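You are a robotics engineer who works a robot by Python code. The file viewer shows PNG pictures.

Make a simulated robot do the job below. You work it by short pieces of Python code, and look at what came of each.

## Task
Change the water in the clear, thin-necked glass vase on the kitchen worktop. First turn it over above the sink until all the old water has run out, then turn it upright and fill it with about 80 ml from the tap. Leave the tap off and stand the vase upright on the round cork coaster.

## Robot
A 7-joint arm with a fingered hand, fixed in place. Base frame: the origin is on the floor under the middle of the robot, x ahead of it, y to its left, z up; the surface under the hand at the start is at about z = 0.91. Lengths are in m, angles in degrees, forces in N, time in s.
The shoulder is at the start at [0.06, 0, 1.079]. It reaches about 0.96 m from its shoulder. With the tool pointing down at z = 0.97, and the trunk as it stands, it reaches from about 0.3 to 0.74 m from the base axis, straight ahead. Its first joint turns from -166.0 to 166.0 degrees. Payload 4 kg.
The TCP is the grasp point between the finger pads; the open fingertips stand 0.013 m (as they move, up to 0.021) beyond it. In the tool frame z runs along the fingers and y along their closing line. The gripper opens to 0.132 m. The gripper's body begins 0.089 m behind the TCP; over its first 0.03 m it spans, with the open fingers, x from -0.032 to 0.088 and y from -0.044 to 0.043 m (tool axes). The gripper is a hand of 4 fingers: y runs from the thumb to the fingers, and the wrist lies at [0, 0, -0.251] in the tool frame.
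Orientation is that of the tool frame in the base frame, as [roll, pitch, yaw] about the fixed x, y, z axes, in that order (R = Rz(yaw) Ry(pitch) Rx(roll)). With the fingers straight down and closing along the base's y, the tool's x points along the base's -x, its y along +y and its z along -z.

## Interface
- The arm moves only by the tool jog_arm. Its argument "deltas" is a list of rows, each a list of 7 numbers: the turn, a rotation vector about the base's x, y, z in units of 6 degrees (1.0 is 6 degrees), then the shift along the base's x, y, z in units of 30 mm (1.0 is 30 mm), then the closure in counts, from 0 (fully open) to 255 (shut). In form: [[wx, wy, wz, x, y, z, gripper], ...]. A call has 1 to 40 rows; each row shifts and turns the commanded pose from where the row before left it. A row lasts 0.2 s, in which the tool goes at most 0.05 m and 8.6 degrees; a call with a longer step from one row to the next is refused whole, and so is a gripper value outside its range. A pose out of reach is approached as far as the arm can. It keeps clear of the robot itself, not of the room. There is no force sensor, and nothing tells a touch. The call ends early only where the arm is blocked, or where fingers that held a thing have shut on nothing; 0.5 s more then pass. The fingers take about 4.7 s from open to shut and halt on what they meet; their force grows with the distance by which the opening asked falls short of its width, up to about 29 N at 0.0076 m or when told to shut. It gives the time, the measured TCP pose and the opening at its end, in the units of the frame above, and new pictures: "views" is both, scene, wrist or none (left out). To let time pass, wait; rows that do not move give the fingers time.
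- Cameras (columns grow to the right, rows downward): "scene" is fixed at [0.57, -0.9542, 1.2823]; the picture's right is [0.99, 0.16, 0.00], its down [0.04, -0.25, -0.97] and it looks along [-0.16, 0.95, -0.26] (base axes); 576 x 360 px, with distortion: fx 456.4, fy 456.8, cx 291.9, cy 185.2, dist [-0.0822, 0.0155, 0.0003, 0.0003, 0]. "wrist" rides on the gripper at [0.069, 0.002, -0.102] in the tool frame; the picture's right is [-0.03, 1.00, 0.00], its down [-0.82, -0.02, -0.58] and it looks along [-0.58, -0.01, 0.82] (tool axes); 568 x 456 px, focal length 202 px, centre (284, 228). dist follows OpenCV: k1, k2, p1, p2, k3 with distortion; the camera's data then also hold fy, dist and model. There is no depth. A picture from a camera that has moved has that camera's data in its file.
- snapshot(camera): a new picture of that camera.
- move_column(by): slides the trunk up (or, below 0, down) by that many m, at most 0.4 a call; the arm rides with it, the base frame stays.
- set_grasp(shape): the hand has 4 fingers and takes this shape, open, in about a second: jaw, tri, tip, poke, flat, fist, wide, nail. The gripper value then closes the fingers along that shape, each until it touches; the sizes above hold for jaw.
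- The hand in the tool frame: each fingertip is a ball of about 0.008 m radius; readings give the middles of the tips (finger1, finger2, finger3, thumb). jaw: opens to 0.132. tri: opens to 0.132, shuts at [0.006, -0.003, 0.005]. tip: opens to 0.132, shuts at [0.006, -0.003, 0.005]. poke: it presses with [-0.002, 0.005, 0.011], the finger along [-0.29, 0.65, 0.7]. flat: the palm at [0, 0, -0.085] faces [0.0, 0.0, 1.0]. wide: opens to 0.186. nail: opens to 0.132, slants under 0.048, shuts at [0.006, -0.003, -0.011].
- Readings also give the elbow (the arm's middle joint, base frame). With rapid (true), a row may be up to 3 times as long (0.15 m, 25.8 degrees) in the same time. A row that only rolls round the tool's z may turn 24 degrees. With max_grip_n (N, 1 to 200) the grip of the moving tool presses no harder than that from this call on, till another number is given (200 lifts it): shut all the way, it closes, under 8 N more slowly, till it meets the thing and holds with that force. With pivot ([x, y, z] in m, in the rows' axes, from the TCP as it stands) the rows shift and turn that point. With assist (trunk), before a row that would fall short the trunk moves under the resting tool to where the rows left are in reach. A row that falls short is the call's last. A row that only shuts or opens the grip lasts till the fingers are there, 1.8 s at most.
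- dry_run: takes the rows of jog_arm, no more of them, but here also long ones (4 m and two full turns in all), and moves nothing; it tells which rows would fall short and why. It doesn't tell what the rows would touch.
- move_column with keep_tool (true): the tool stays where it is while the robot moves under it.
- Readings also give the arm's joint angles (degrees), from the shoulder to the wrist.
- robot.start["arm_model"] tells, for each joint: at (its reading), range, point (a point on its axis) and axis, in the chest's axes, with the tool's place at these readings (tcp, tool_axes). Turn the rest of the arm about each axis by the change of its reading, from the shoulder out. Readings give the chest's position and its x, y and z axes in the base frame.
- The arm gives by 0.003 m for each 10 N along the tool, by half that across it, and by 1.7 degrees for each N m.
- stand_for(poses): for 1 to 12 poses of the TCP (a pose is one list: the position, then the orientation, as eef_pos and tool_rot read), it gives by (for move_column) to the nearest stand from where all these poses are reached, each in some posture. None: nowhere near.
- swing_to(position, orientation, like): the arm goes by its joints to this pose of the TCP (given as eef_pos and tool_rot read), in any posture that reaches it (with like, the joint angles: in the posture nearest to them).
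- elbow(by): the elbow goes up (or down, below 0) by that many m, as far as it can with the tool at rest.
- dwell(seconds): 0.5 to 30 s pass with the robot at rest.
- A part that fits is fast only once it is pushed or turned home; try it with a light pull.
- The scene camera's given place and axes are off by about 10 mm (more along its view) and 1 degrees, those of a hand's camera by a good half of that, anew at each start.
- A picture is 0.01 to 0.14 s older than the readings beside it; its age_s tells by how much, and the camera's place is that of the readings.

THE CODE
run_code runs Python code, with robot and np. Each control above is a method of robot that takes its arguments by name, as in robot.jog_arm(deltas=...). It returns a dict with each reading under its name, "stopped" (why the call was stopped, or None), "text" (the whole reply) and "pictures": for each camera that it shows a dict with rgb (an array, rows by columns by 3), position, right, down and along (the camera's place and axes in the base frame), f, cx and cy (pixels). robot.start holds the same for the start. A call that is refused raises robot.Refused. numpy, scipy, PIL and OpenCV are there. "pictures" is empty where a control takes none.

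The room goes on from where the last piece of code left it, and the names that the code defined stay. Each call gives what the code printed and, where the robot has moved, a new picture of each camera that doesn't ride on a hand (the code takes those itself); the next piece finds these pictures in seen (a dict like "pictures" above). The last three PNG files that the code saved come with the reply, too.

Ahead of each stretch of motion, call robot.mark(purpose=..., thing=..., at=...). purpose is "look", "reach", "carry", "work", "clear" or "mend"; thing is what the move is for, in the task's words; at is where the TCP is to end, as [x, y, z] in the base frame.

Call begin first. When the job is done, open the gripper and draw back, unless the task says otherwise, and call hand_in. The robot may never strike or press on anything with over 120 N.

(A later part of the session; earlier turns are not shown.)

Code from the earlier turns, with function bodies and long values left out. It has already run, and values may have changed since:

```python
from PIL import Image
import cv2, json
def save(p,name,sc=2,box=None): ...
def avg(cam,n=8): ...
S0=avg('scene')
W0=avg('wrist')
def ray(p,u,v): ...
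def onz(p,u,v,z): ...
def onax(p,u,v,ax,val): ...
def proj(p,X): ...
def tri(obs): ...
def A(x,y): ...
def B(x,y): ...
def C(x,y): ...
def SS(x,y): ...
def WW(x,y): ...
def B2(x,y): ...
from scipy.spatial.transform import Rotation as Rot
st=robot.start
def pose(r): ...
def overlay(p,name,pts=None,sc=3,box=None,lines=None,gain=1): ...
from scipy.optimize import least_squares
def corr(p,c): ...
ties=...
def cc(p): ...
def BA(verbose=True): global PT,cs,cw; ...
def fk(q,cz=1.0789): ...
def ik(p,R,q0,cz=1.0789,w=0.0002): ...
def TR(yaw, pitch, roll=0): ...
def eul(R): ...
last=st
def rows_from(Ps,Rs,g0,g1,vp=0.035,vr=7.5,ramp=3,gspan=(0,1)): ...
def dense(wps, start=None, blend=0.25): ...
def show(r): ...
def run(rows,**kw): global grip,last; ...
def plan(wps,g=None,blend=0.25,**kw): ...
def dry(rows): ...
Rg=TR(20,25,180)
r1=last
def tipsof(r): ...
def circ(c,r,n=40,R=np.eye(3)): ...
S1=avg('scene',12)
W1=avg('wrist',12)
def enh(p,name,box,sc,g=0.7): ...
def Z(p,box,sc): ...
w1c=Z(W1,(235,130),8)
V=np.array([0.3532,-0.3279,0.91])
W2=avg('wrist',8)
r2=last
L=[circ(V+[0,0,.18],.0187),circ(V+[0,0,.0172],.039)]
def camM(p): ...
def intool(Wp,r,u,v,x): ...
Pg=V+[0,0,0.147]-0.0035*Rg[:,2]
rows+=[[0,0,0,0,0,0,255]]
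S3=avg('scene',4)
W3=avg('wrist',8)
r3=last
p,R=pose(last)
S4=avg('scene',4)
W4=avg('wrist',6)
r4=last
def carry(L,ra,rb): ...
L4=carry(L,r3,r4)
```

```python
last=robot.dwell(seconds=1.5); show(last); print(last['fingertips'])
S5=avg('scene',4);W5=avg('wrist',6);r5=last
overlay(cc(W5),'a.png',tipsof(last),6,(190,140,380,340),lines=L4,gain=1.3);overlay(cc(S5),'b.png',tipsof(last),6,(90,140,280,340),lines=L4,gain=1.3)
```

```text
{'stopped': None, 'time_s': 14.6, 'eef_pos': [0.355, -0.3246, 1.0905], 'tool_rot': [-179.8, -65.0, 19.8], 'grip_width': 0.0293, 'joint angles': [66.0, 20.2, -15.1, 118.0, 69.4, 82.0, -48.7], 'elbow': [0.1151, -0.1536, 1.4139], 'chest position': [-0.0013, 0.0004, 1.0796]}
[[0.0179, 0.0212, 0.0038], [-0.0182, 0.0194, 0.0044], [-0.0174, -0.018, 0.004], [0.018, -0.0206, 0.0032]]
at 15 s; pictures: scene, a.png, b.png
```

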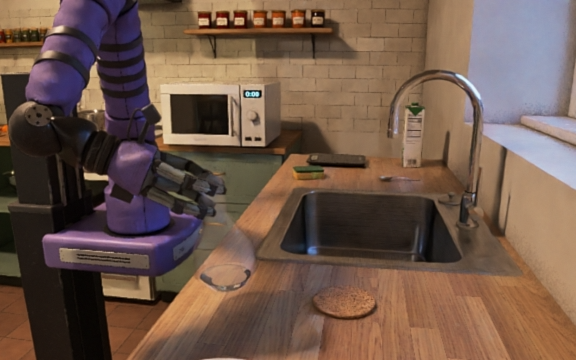

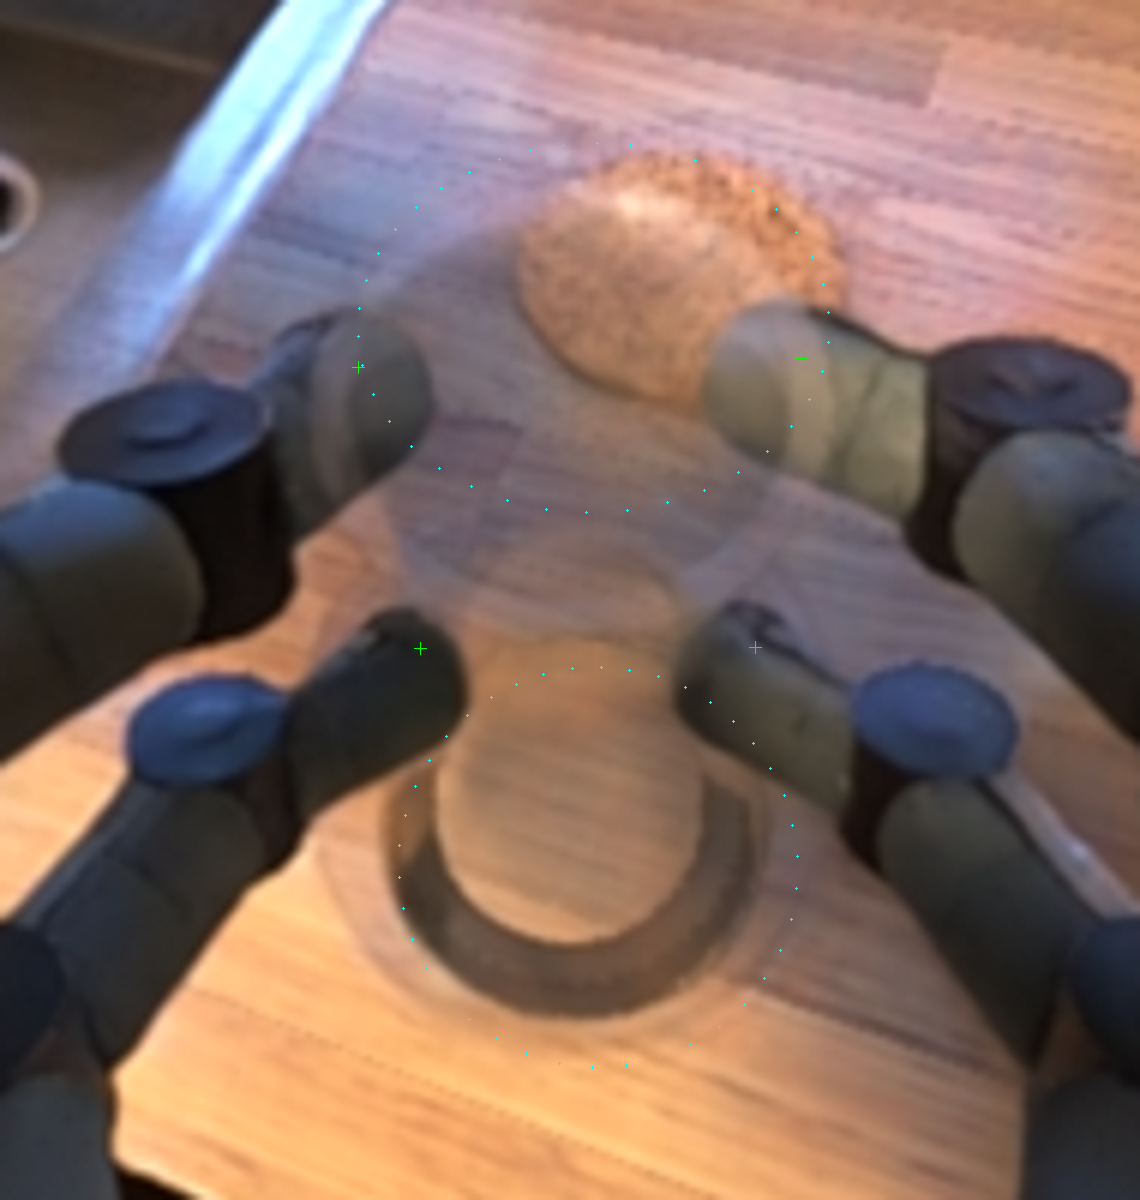

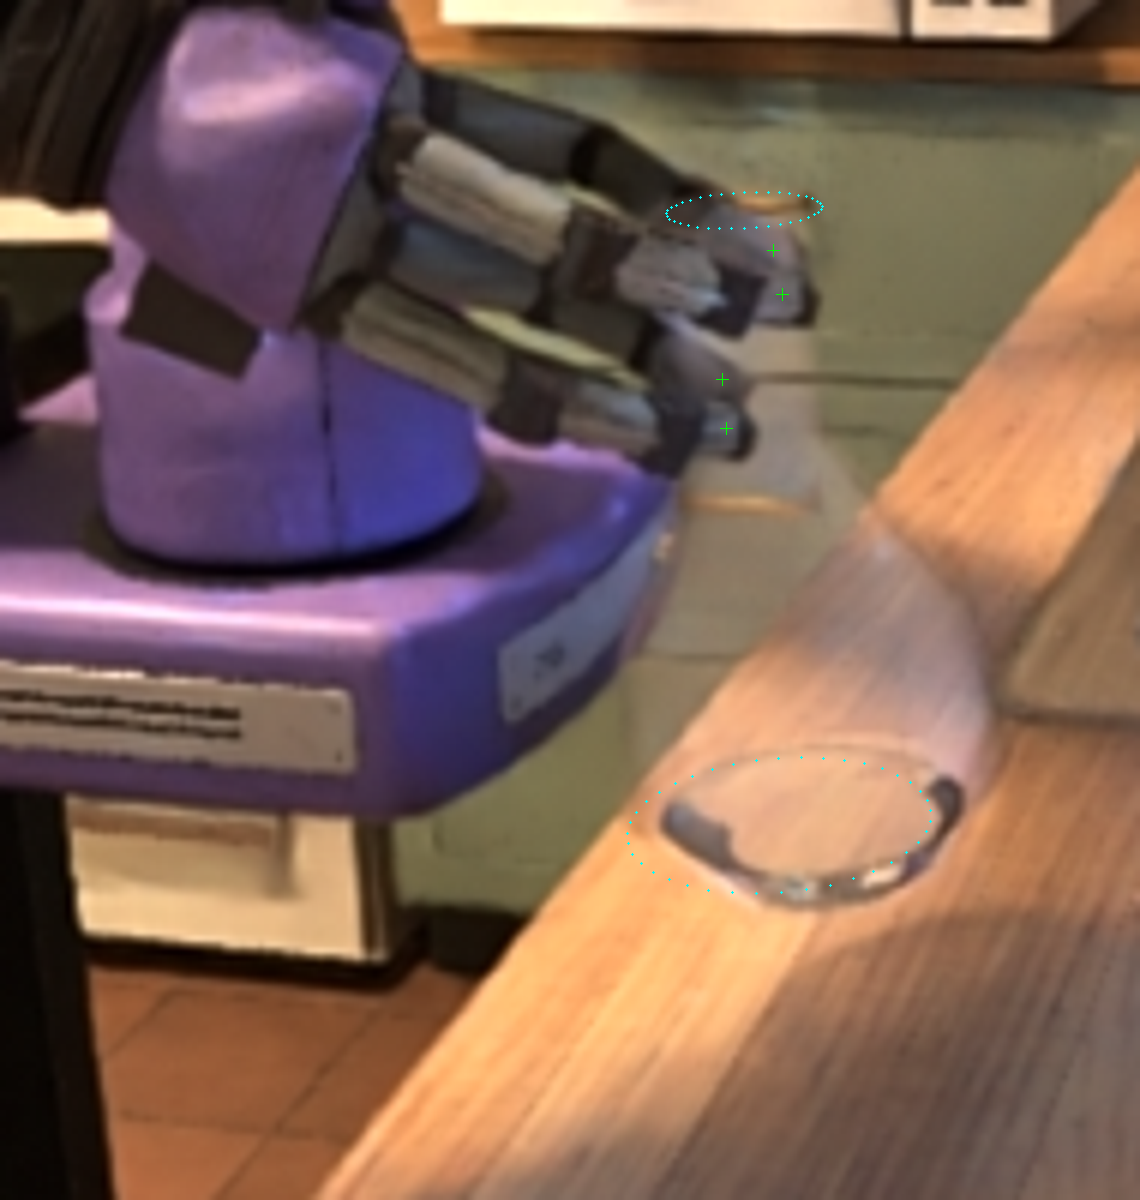

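```python
YAW=40
a=np.array([np.cos(np.radians(YAW)),np.sin(np.radians(YAW)),0]); lft=np.array([-a[1],a[0],0])
Rup=TR(YAW,29,180)
def Rpour(phi): return Rot.from_rotvec(lft*np.radians(14)*(phi/180)**2).as_matrix()@Rot.from_rotvec(a*np.radians(phi)).as_matrix()@Rup
Ppour=np.array([0.515,0.06,1.07])
rowsA=plan([([0.44,-0.13,1.10],TR(32,28,180)),([0.495,0.01,1.085],Rpour(12)),(Ppour,Rpour(45))],vp=0.03,vr=6,blend=0.45)
dry(rowsA)
P_,R_=dense([(Ppour,Rpour(f)) for f in np.linspace(60,180,9)],start=(Ppour,Rpour(45)))
rowsB=rows_from(P_,R_,255,255,vr=12,ramp=1); dry(rowsA+rowsB)
q=np.array(last['joint angles'])
for f in range(0,181,30):
    R=Rpour(f); q,e=ik(Ppour,R,q); print(f,q.round(0),round(e,3),'wrist',Ppour-0.251*R[:,2],'cam',Ppour+R@[.088,0,-.12],'body',Ppour+R@[-.09,0,.056])
```

```text
20 every row is in reach
fingertips at the last pose, as now bent (base frame): [[0.538, 0.05, 1.064], [0.509, 0.057, 1.043], [0.493, 0.077, 1.07], [0.519, 0.072, 1.093]]
32 every row is in reach
fingertips at the last pose, as now bent (base frame): [[0.506, 0.083, 1.053], [0.5, 0.076, 1.088], [0.524, 0.047, 1.088], [0.532, 0.051, 1.053]]
0 [ 30.   7.  15. 138. 100.  45. -50.] 0.0 wrist [ 0.3468 -0.0811  1.1917] cam [0.4673 0.02   1.2051] body [0.5191 0.0634 0.9641]
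30 [ 33.  15.  13. 130.  84.  59. -17.] 0.0 wrist [ 0.3865 -0.1273  1.1769] cam [ 0.5113 -0.0313  1.1875] body [0.4846 0.1036 0.9783]
60 [ 35.  25.  13. 124.  79.  72.   7.] 0.0 wrist [ 0.4159 -0.1607  1.1368] cam [ 0.5439 -0.0685  1.1392] body [0.4591 0.1327 1.0169]
90 [ 37.  34.  14. 122.  81.  82.  27.] 0.0 wrist [ 0.4254 -0.1741  1.0834] cam [ 0.5542 -0.0835  1.0738] body [0.451  0.1445 1.0697]
120 [ 39.  41.  16. 125.  88.  88.  45.] 0.0 wrist [ 0.4105 -0.1652  1.0333] cam [ 0.5372 -0.0742  1.0096] body [0.4645 0.1373 1.122 ]
150 [ 41.  44.  20. 132.  99.  91.  62.] 0.0 wrist [ 0.3747 -0.1371  1.0032] cam [ 0.4963 -0.0439  0.9652] body [0.4969 0.1139 1.1595]
180 [ 43.  44.  26. 143. 115.  91.  79.] 0.0 wrist [ 0.3293 -0.0958  1.005 ] cam [0.4437 0.0001 0.9539] body [0.5386 0.0798 1.1714]
at 15 s; pictures: scene
```

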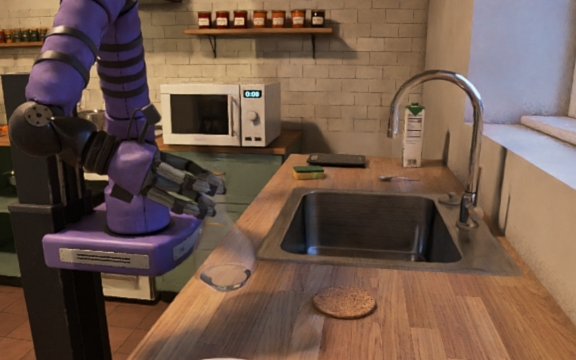

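```python
robot.mark(purpose='carry',thing='glass vase to above the sink',at=Ppour.tolist())
run(rowsA); print(last['fingertips'])
S6=avg('scene',8);W6=avg('wrist',6);r6=last
overlay(cc(W6),'a.png',None,2.5,gain=1.3);overlay(cc(S6),'b.png',None,5,(180,70,440,280),gain=1.3)
```

```text
{'stopped': None, 'time_s': 18.9, 'eef_pos': [0.5121, 0.0605, 1.0691], 'tool_rot': [-116.4, -38.0, -11.6], 'grip_width': 0.0299, 'joint angles': [34.3, 19.9, 12.7, 127.6, 80.9, 66.1, -5.3], 'elbow': [0.1974, -0.085, 1.414], 'chest position': [-0.0011, 0.0005, 1.0794]}
[[0.0179, 0.0212, 0.0038], [-0.0182, 0.0194, 0.0044], [-0.0174, -0.018, 0.004], [0.018, -0.0206, 0.0032]]
at 19 s; pictures: scene, a.png, b.png
```

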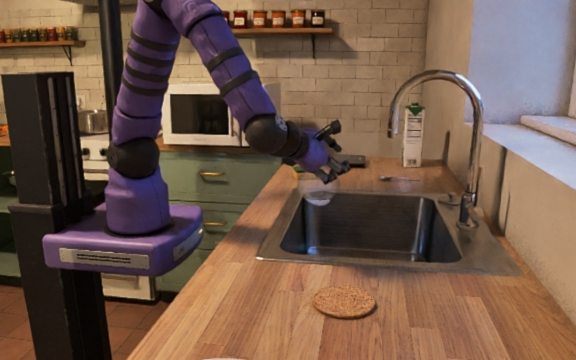

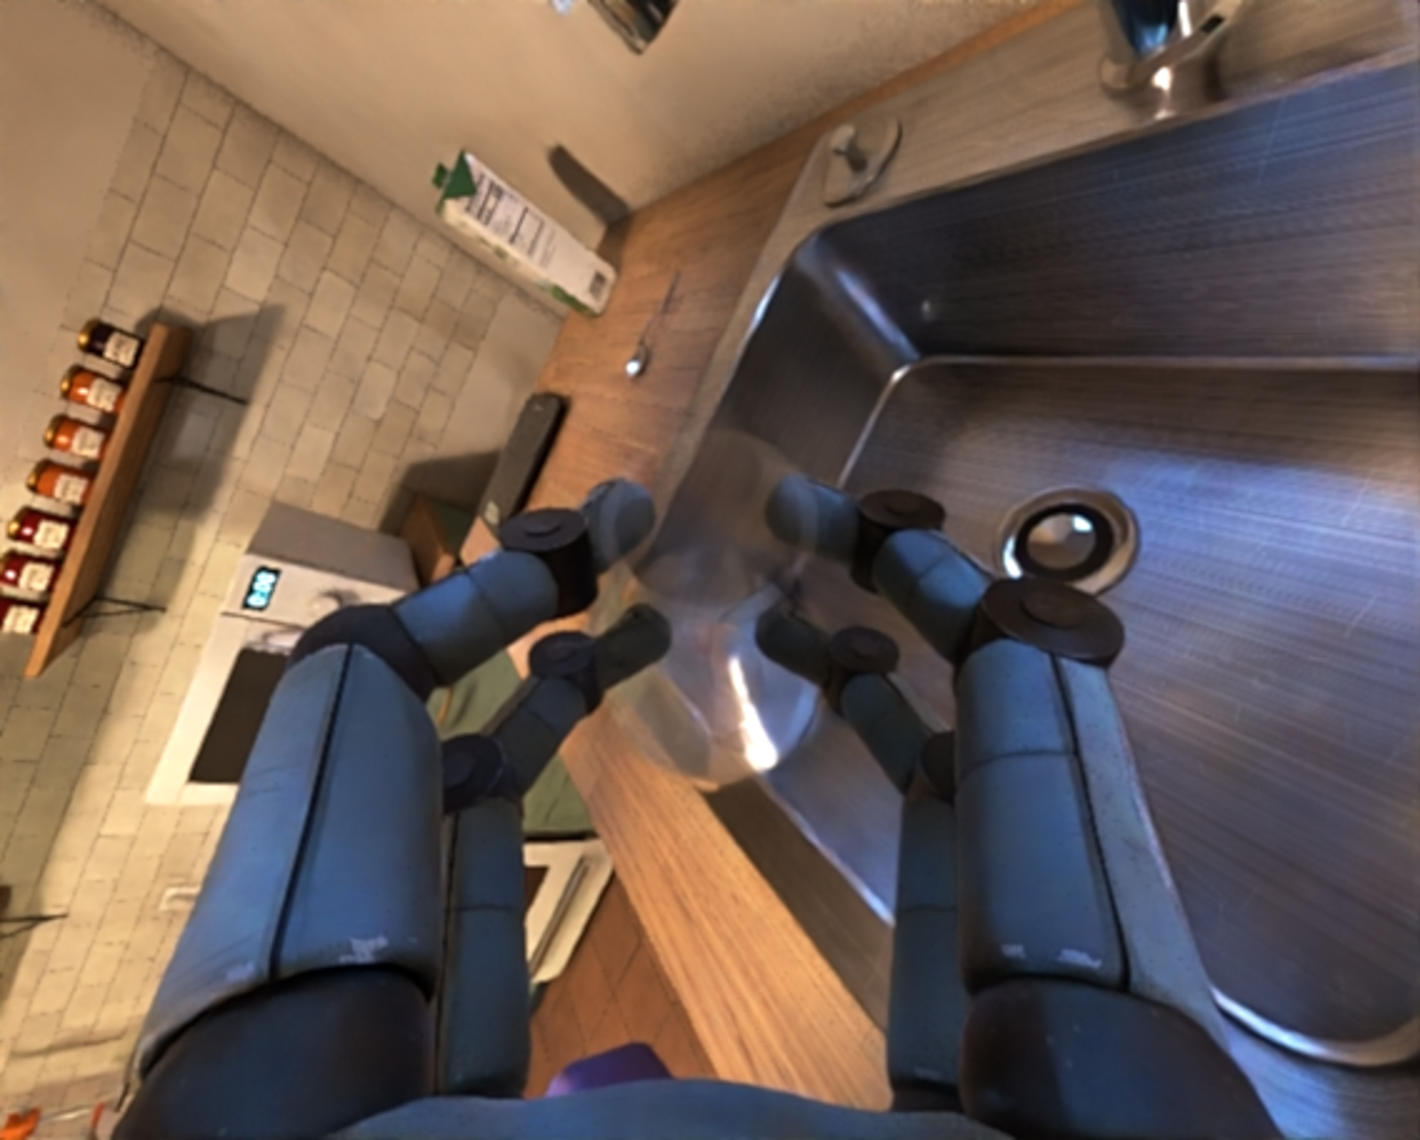

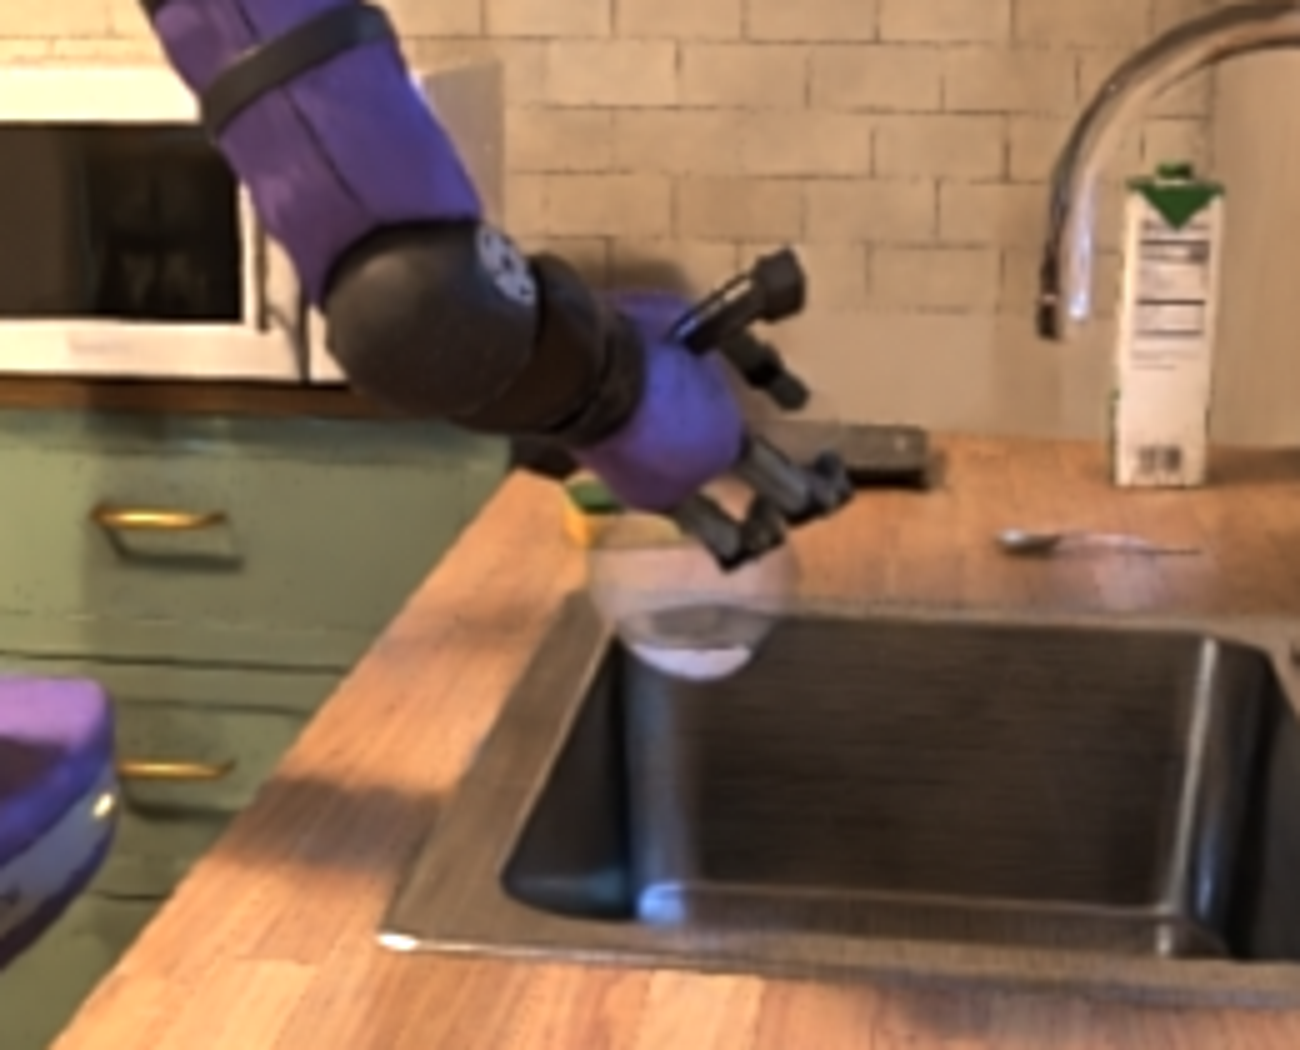

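```python
Pend=np.array([0.528,0.048,1.075])
robot.mark(purpose='work',thing='turn the vase over above the sink',at=Pend.tolist())
def Pp(f): return Ppour+(Pend-Ppour)*(f-45)/135
run(plan([(Pp(f),Rpour(f)) for f in np.linspace(60,120,5)],vr=6))
S7=avg('scene',1);W7=avg('wrist',1);r7=last; print(last['fingertips'])
assert last['grip_width']>0.026
run(plan([(Pp(f),Rpour(f)) for f in np.linspace(135,180,4)],vr=4.5)); print(last['fingertips'])
S8=avg('scene',4);W8=avg('wrist',4);r8=last
overlay(cc(W7),'c.png',None,2,gain=1.1);overlay(cc(W8),'a.png',None,2.5,gain=1.1);overlay(cc(S8),'b.png',None,5,(180,60,440,280),gain=1.2)
```

```text
{'stopped': None, 'time_s': 22.3, 'eef_pos': [0.5232, 0.0553, 1.0728], 'tool_rot': [-80.3, 29.7, -20.0], 'grip_width': 0.0288, 'joint angles': [38.5, 40.6, 15.5, 123.3, 87.8, 89.0, 47.6], 'elbow': [0.2775, -0.1567, 1.336], 'chest position': [-0.0012, 0.0005, 1.0794]}
[[0.0177, 0.0186, 0.0033], [-0.0182, 0.0194, 0.0044], [-0.0178, -0.0174, 0.0033], [0.0183, -0.0193, 0.0026]]
{'stopped': None, 'time_s': 26.3, 'eef_pos': [0.5291, 0.0463, 1.0752], 'tool_rot': [-1.4, 74.8, 38.5], 'grip_width': 0.0287, 'joint angles': [42.6, 42.5, 23.5, 140.3, 114.3, 91.1, 82.7], 'elbow': [0.2741, -0.1744, 1.3295], 'chest position': [-0.0012, 0.0004, 1.0794]}
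[[0.0177, 0.0186, 0.0033], [-0.0184, 0.0181, 0.0041], [-0.0179, -0.0184, 0.003], [0.0189, -0.0192, 0.003]]
at 26 s; pictures: scene, c.png, a.png, b.png
```

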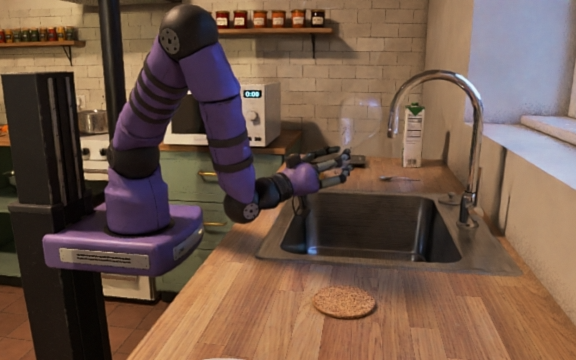

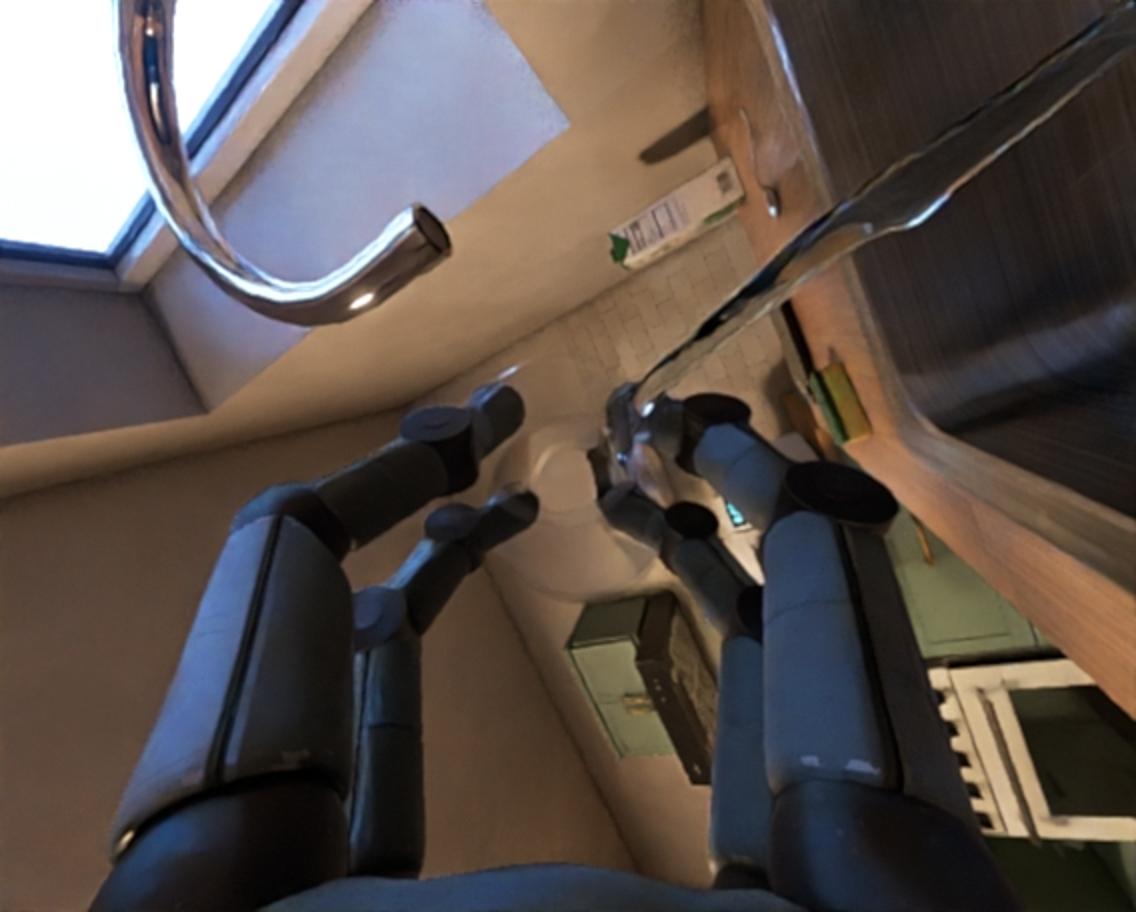

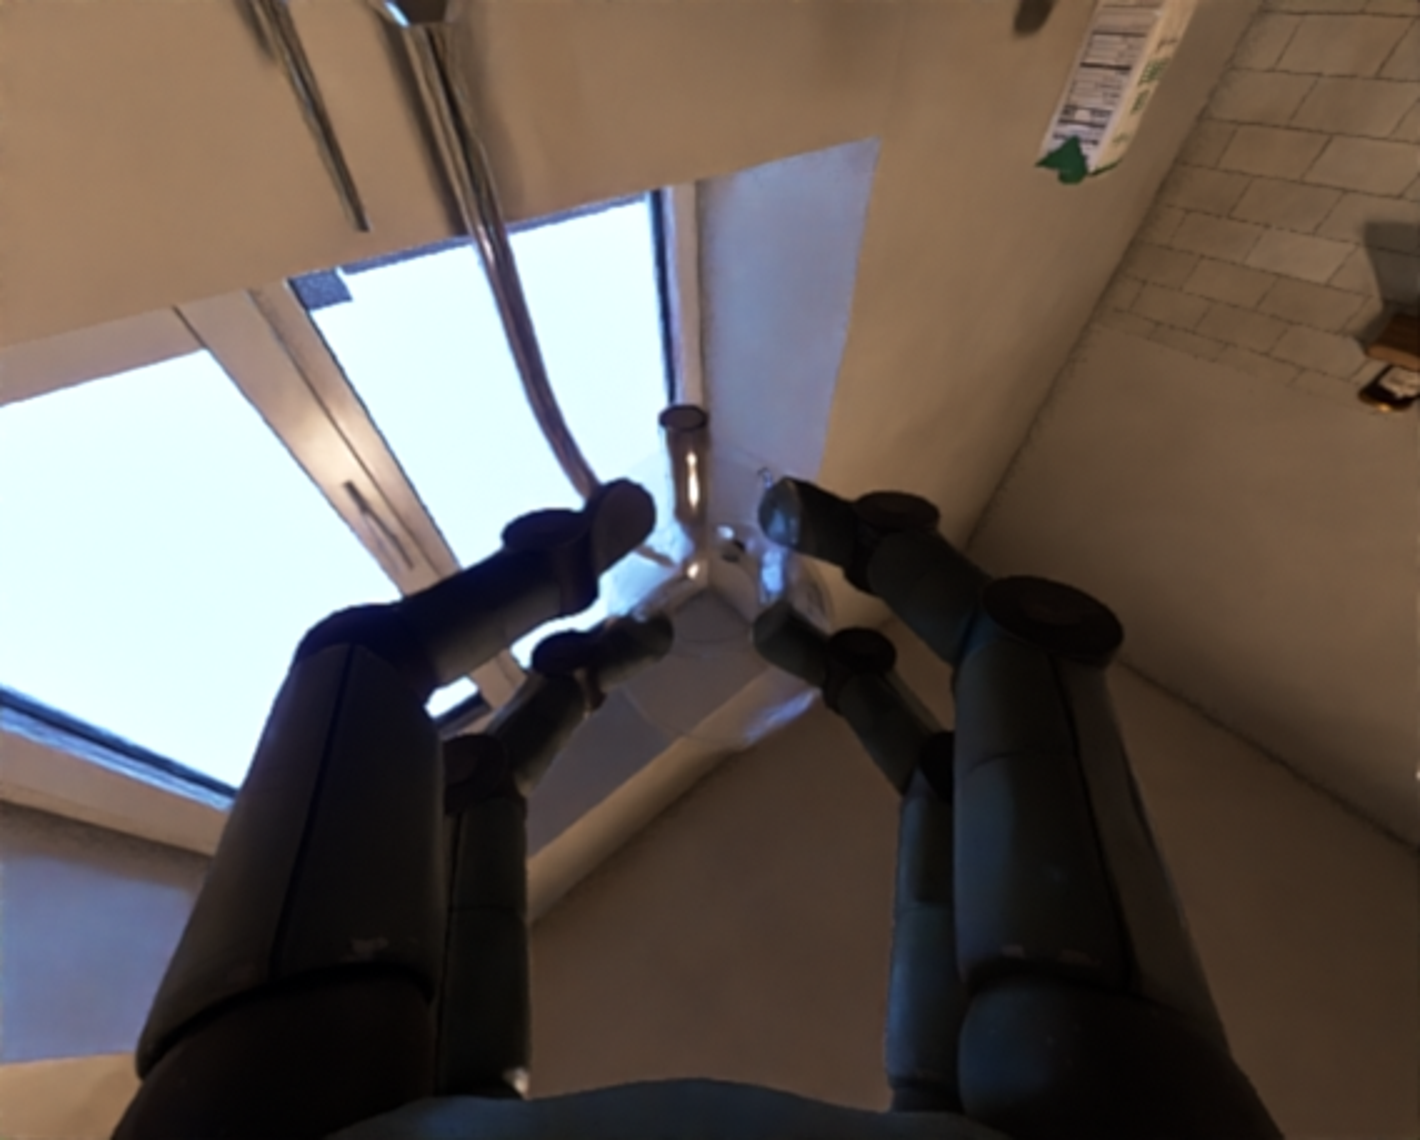

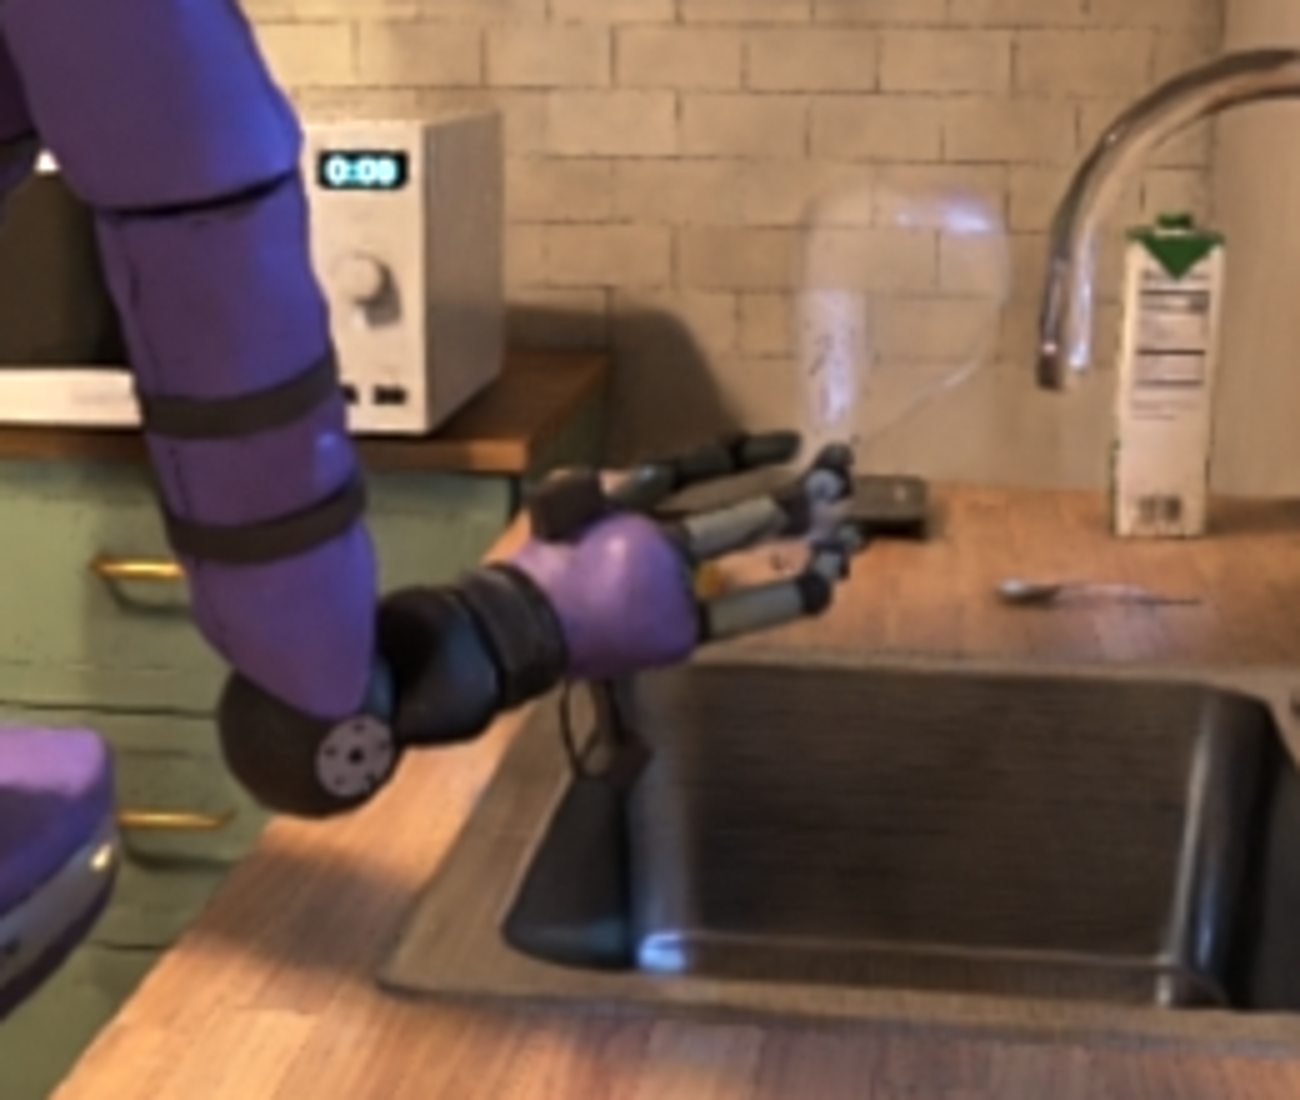

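```python
S9=avg('scene',10);W9=avg('wrist',10)
box=(170,180,262,325)
ims=[]
for Sx in (S0,S1):
    d=np.log((Sx['rgb']+5)/(S9['rgb']+5))[box[1]:box[3],box[0]:box[2]]
    d=np.clip(128+(d-np.median(d))*300,0,255); ims.append(cv2.resize(d,None,fx=8,fy=8,interpolation=cv2.INTER_CUBIC))
Image.fromarray(np.clip(np.hstack(ims),0,255).astype(np.uint8)).save('a.png')
enh(W9,'b.png',(215,150,355,320),8,0.7);enh(S9,'c.png',(315,85,405,195),11,1)
```

```text
at 26 s; pictures: a.png, b.png, c.png
```

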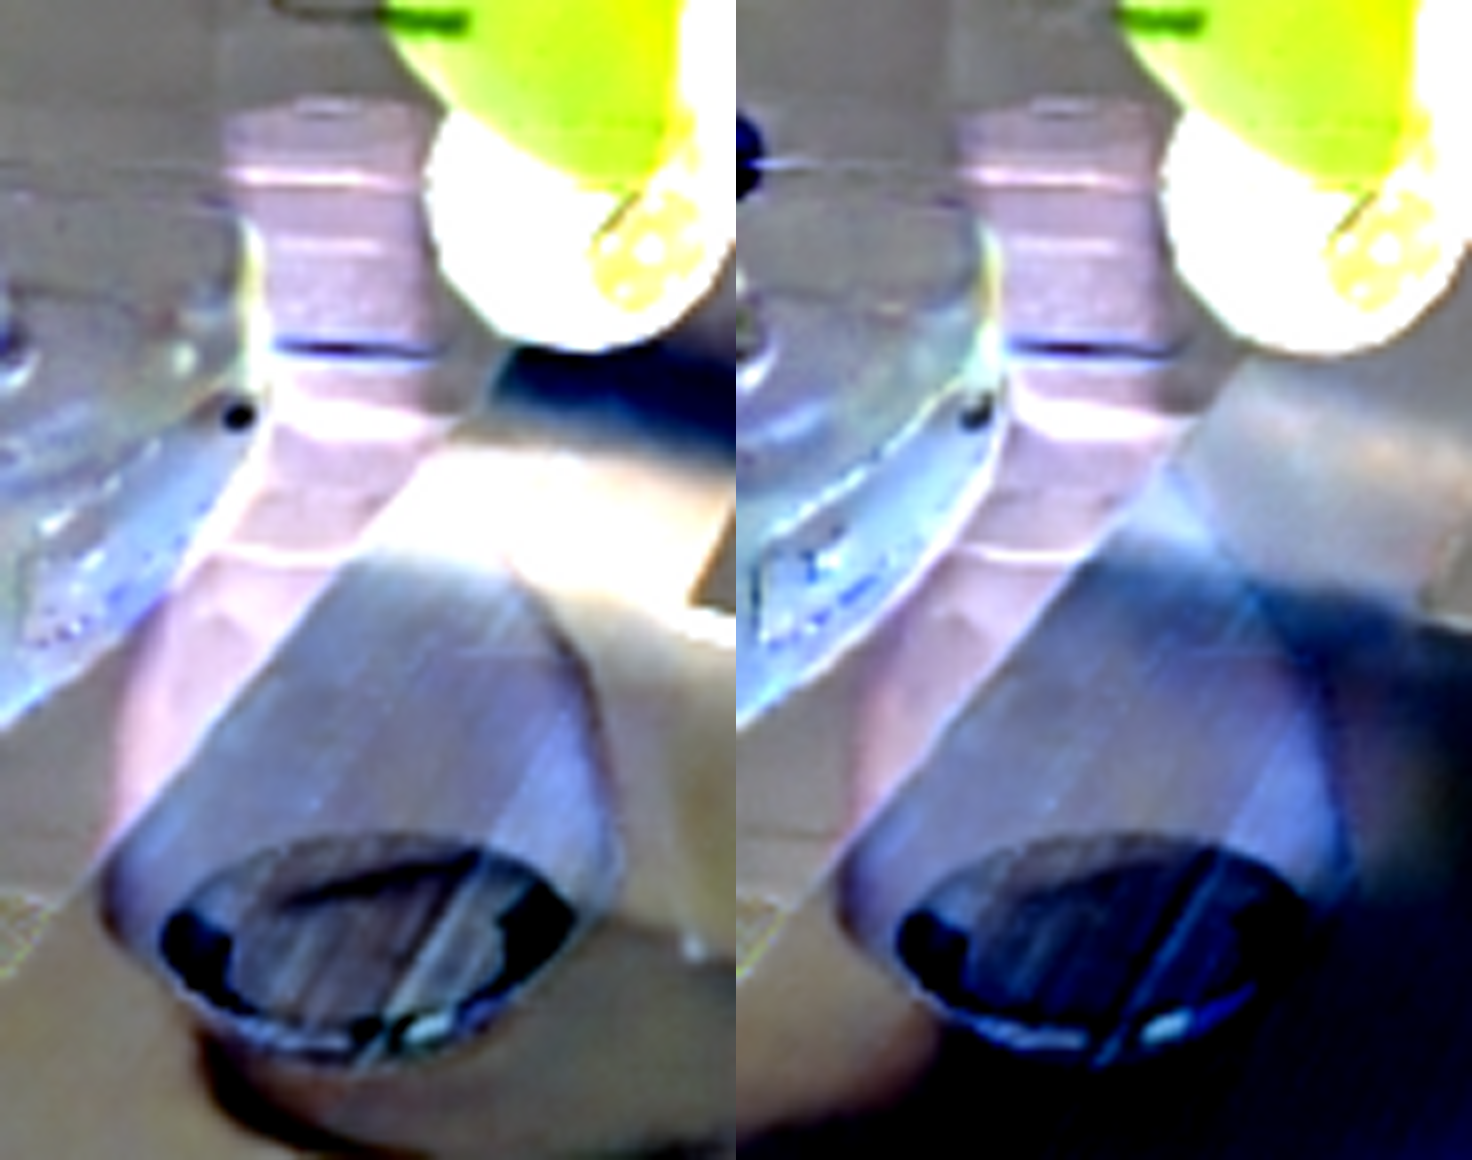

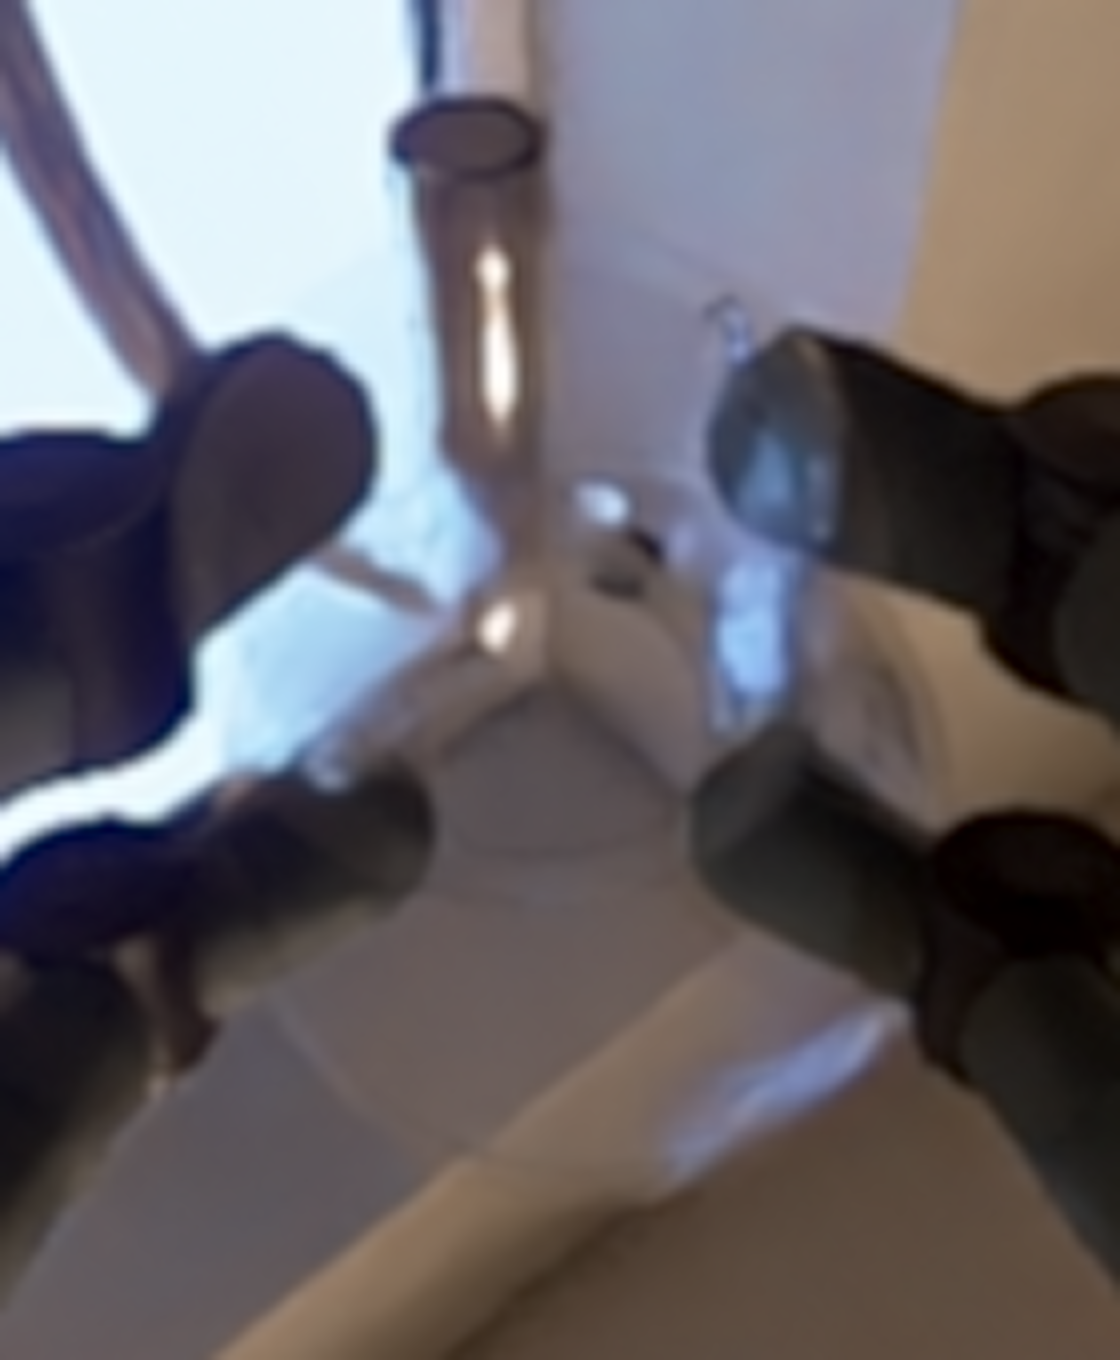

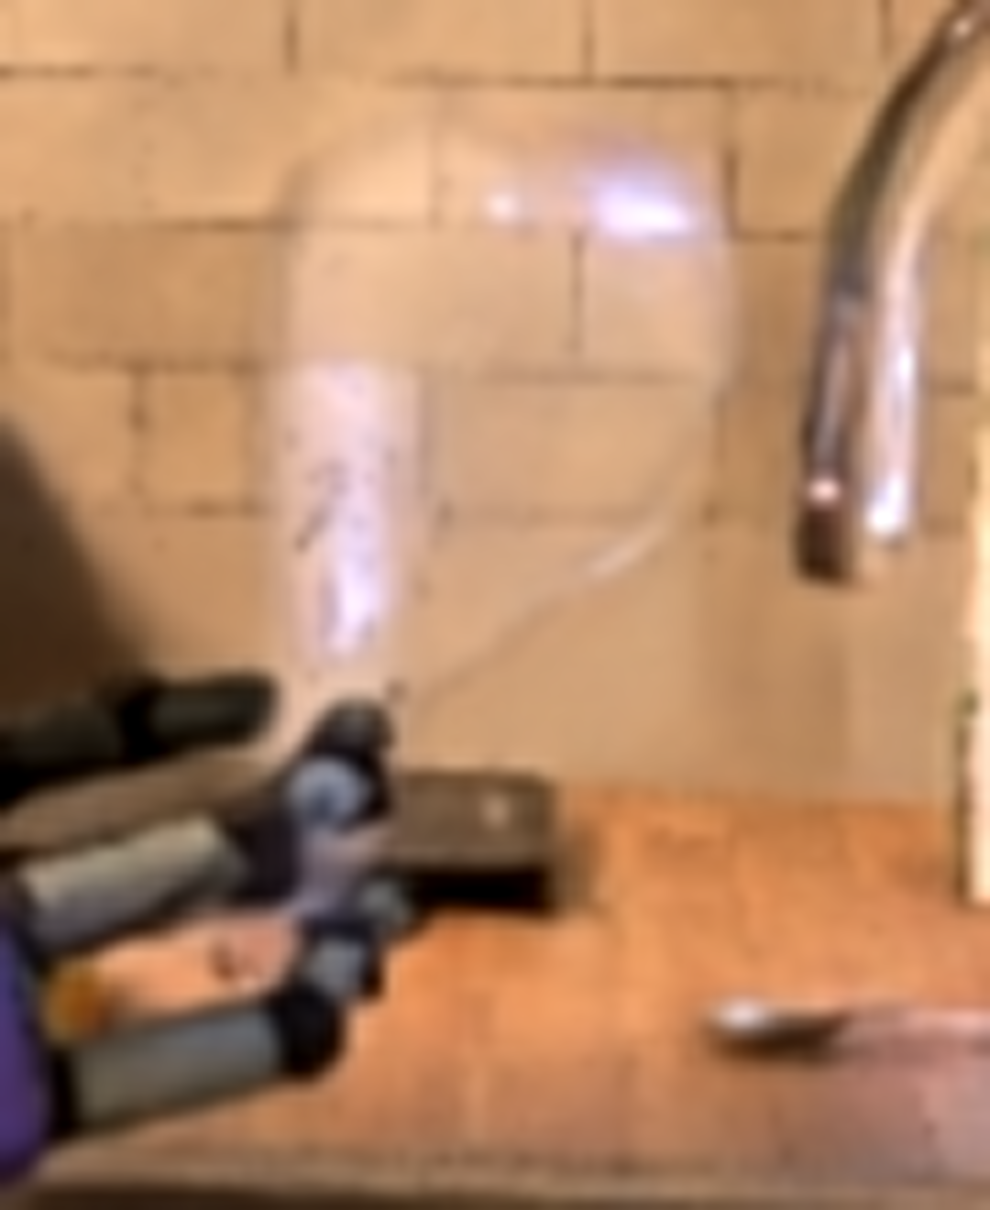

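```python
w6=Z(W6,(0,0),2.5);w7=Z(W7,(0,0),2);w8=Z(W8,(0,0),2.5);w9=Z(W9,(215,150),8);s9=Z(S9,(315,85),11);w2=Z(W2,(0,0),2.5);w2c=Z(W2,(215,155),7);d0=Z(S0,(170,180),8)
ties['spout']=[w7(433,231),w9(467,138),s9(853,578)]
ties['drain']+=[w6(1062,540),w2(433,412)]
ties['coaster']+=[w2c(603,118)]; ties['water']+=[w2c(481,955)]
ties['plugknob']+=[w6(843,137),w2(313,121)]
ties['levertop']=[w8(362,230),B2(580,105)]
ties['collar']+=[w8(428,22)]
ties['cartoncap']=[w6(438,173),w8(1071,181),B(272,287)]
BA()
def sdist(o,d,base,ax,H,Rr):
    t0=(base+ax*0.09-o)@d; t=t0+np.linspace(-.13,.13,521); X=o+t[:,None]*d-base; h=X@ax; rho=np.linalg.norm(X-h[:,None]*ax,axis=1)
    return np.min(np.maximum(rho-np.interp(h,H,Rr),np.maximum(-h,h-H[-1])))
sil=[d0(*q) for q in [(222,130),(330,98),(240,200),(420,300),(264,380),(160,605),(130,680),(115,780),(100,890),(115,940),(190,1020),(360,1080),(520,570),(585,670),(607,770),(622,855),(608,910),(530,1000)]]
sil+=[A(*q) for q in [(445,130),(440,250),(440,360),(470,430),(530,510)]]
sil+=[w1c(*q) for q in [(215,250),(610,240),(575,430),(550,590),(290,560),(230,640),(160,720),(140,810),(150,930),(200,1070),(420,1185),(610,1100),(692,940),(695,780),(640,685)]]
sil+=[w2c(*q) for q in [(120,350),(750,360),(250,140),(130,880),(200,1110),(480,1278),(700,1185),(812,900)]]
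sil+=[C(*q) for q in [(197,400),(215,260),(390,130),(565,240),(595,380),(565,490)]]
rs=[ray(cc(p),u,v) for p,u,v in sil]
def HR(x): return np.array([0,x[0],x[1],x[2],x[3]]),x[4:9]
def res(x):
    H,Rr=HR(x); return np.r_[[sdist(o,d,np.r_[x[9:11],0.91],np.array([0,0,1.]),H,Rr) for o,d in rs],(x-x0)*0.03]*1000
x0=np.array([.03,.072,.122,.18,.032,.0505,.043,.0145,.019,.353,-.328])
s=least_squares(res,x0,diff_step=1e-3,loss='soft_l1'); H,Rr=HR(s.x); print(H,Rr,s.x[9:],s.fun.round(1))
def fitpose(sil,base0,ax0,wp=0.02):
    rs=[ray(cc(p),u,v) for p,u,v in sil]; n0=base0+ax0*.147
    def un(x): ax=Rot.from_rotvec(x[3:]*10).apply(ax0); return n0+x[:3]-ax*.147,ax
    def res(x): b,ax=un(x-1); return np.r_[[sdist(o,d,b,ax,H,Rr) for o,d in rs],(x-1)*wp]*1000
    s=least_squares(res,np.ones(6),diff_step=1e-4,loss='soft_l1',x_scale=0.01); print(s.fun.round(1)); return un(s.x-1)
p,R=pose(last); ax0=R@[np.cos(.65),0,-np.sin(.65)]
b,ax=fitpose([w9(*q) for q in [(172,500),(195,640),(230,380),(360,260),(620,230),(790,350),(845,480),(280,1020),(400,1155),(560,1205),(680,1195),(900,1030),(945,760),(900,640)]]+[s9(*q) for q in [(280,200),(258,380),(262,560),(440,680),(600,580),(690,490),(742,290),(710,180),(400,118)]],p-ax0*.147,ax0)
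print('ax',ax,'tilt',np.degrees(np.arccos(ax[2])),'tool',R.T@ax,np.degrees(np.arcsin(-(R.T@ax)[2])),'base',R.T@(b-p),'mouth',R.T@(b+ax*H[-1]-p))
for t in tipsof(last):
    h=(t-b)@ax; print(h,R.T@(t-b-h*ax),np.linalg.norm(t-b-h*ax)-np.interp(h,H,Rr))
```

```text
cs [0.0006 0.0021 0.0119 0.0004 0.0083 0.0017] cw [ 0.0006 -0.0048  0.0017  0.0079 -0.0037 -0.0077] rms 0.6998975393854053
coaster [ 0.5502 -0.2868  0.9136] [0.5 1.1 0.8 0.7]
water [ 0.3514 -0.3281  0.9276] [0.7 0.2 1.  1.6]
mouth [ 0.3532 -0.3283  1.0899] [0.5 0.6 0.5]
c1 [ 0.3715 -0.1417  0.9108] [0.6 0.8]
c2 [ 0.8717 -0.1445  0.9113] [0.2 0.8 0.6]
drain [0.6245 0.1224 0.7424] [0.5 2.  0.5 0.8]
tapbase [0.8244 0.115  0.917 ] [0.1 0.1]
collar [0.8266 0.1221 0.9937] [0.6 0.2 0.2]
plugknob [0.8221 0.3122 0.9358] [1.2 0.4 0.7 1.1]
spoon [0.6474 0.5172 0.9223] [0.4 0.6 0.2]
spout [0.6374 0.1197 1.1158] [1.  1.1 0.6]
levertop [0.8269 0.055  1.0656] [0.  0.1]
cartoncap [0.7569 0.7756 1.1437] [0.1 0.  0.2]
[0.     0.0273 0.0688 0.1215 0.181 ] [0.0287 0.0492 0.0445 0.0136 0.0193] [ 0.3528 -0.3276] [-0.2 -0.1 -1.6 -0.5 -0.8  2.  -0.3  0.1  1.9  0.7  2.2 -0.6 -0.  -0.4
  0.8  1.1  0.3 -0.3 -0.5 -0.1  1.3 -1.2 -0.6 -0.7  1.1  1.8  0.8  0.
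  0.3  0.7 -0.4 -0.6 -1.4 -0.1 -2.1 -0.6 -0.2 -1.6  0.4  0.9  0.1  0.9
  0.9  0.6  0.1 -0.3 -0.3 -1.6 -0.1 -2.4  0.3  0.6 -0.1 -0.1 -0.   0.
 -0.1 -0.   0.  -0.   0.  -0.   0. ]
[ 0.2 -0.9 -0.   0.3  0.4 -0.2 -0.8 -1.   0.7  0.9  0.9  1.   0.2  0.3
  0.9 -4.1  1.  -4.5  0.2  2.1  1.5  1.1 -2.1 -0.  -0.  -0.  -0.1  0.1
 -0. ]
ax [-0.3236 -0.3073 -0.8949] tilt 153.49783231716359 tool [ 0.7471 -0.0228 -0.6644] 41.633530104735115 base [-0.1097  0.0033  0.096 ] mouth [ 0.0254 -0.0008 -0.0243]
0.1564270517958268 [0.0106 0.0189 0.0113] 0.007403634592353957
0.12893804648439414 [-0.005   0.0177 -0.0062] 0.005093498513205117
0.1308747784958986 [-0.0059 -0.0187 -0.006 ] 0.005987190934165542
0.15838488298984507 [ 0.0103 -0.0189  0.0123] 0.007589617847736388
at 26 s; pictures: none, as the robot has not moved
```

```python
from scipy.optimize import linprog
def minmu(g,F,m=0.2,thu=40,thl=24,hu=.1575,hl=.130,hc=.067):
    # frame: x=e_a, y, z=e_n
    C=[]
    for h,r,th in ((hu,.0168,thu),(hl,.0143,-thl)):
        for sg in (1,-1):
            o=np.array([0,sg*np.cos(np.radians(th)),np.sin(np.radians(th))]); n=-o+[0.095,0,0]; C.append((np.array([h,0,0])+r*o,n/np.linalg.norm(n),sg))
    def feas(mu):
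        cols=[]
        for i,(c,n,sg) in enumerate(C):
            t1=np.cross(n,[1,0,0]);t1/=np.linalg.norm(t1);t2=np.cross(n,t1)
            for k in np.linspace(0,2*np.pi,16,endpoint=False):
                f=n+mu*(np.cos(k)*t1+np.sin(k)*t2); cols.append(np.r_[f,np.cross(c-[hc,0,0],f)*30,-sg*f[1]*(i<2),-sg*f[1]*(i>=2)])
        return linprog(np.zeros(len(cols)),A_eq=np.array(cols).T,b_eq=np.r_[-m*9.81*np.array(g),0,0,0,F,F]).status==0
    lo,hi=0.05,3
    for _ in range(9):
        mid=(lo+hi)/2
        if feas(mid): hi=mid
        else: lo=mid
    return round(hi,2)
def gv(R,al):
    g=R.T@[0,0,-1]; c,s_=np.cos(np.radians(al)),np.sin(np.radians(al)); return np.array([g[0]*c-g[2]*s_,g[1],g[0]*s_+g[2]*c])
for F in (12,18,29):
    print('F',F,'came',[minmu(gv(Rpour(f),30),F,.245,26,22,.163,.132,.06) for f in (0,45,90,120)],'after slip',[minmu(gv(Rpour(f),41.6),F) for f in (60,90,120,150,180)])
    for el in (15,25,35,45): print('  el',el,[minmu(gv(TR(40,-el,ro),41.6),F) for ro in (0,30,60,90,120,150,180)])
```

```text
F 12 came [0.44, 0.65, 0.83, 0.81] after slip [0.79, 0.9, 0.92, 0.97, 1.04]
  el 15 [1.04, 0.98, 0.87, 0.76, 0.53, 0.43, 0.4]
  el 25 [0.94, 0.9, 0.79, 0.67, 0.49, 0.41, 0.38]
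  el 35 [0.86, 0.82, 0.71, 0.59, 0.46, 0.39, 0.36]
  el 45 [0.77, 0.74, 0.65, 0.55, 0.45, 0.38, 0.36]
F 18 came [0.46, 0.56, 0.67, 0.65] after slip [0.72, 0.78, 0.84, 0.9, 0.93]
  el 15 [0.93, 0.9, 0.81, 0.71, 0.6, 0.53, 0.51]
  el 25 [0.88, 0.85, 0.77, 0.67, 0.57, 0.51, 0.49]
  el 35 [0.82, 0.8, 0.73, 0.64, 0.56, 0.5, 0.48]
  el 45 [0.77, 0.75, 0.69, 0.61, 0.54, 0.49, 0.48]
F 29 came [0.47, 0.5, 0.55, 0.55] after slip [0.74, 0.77, 0.8, 0.84, 0.86]
  el 15 [0.86, 0.85, 0.79, 0.72, 0.66, 0.61, 0.6]
  el 25 [0.83, 0.81, 0.76, 0.7, 0.64, 0.6, 0.59]
  el 35 [0.8, 0.78, 0.74, 0.68, 0.63, 0.59, 0.57]
  el 45 [0.76, 0.75, 0.71, 0.67, 0.62, 0.59, 0.57]
at 26 s; pictures: none, as the robot has not moved
```

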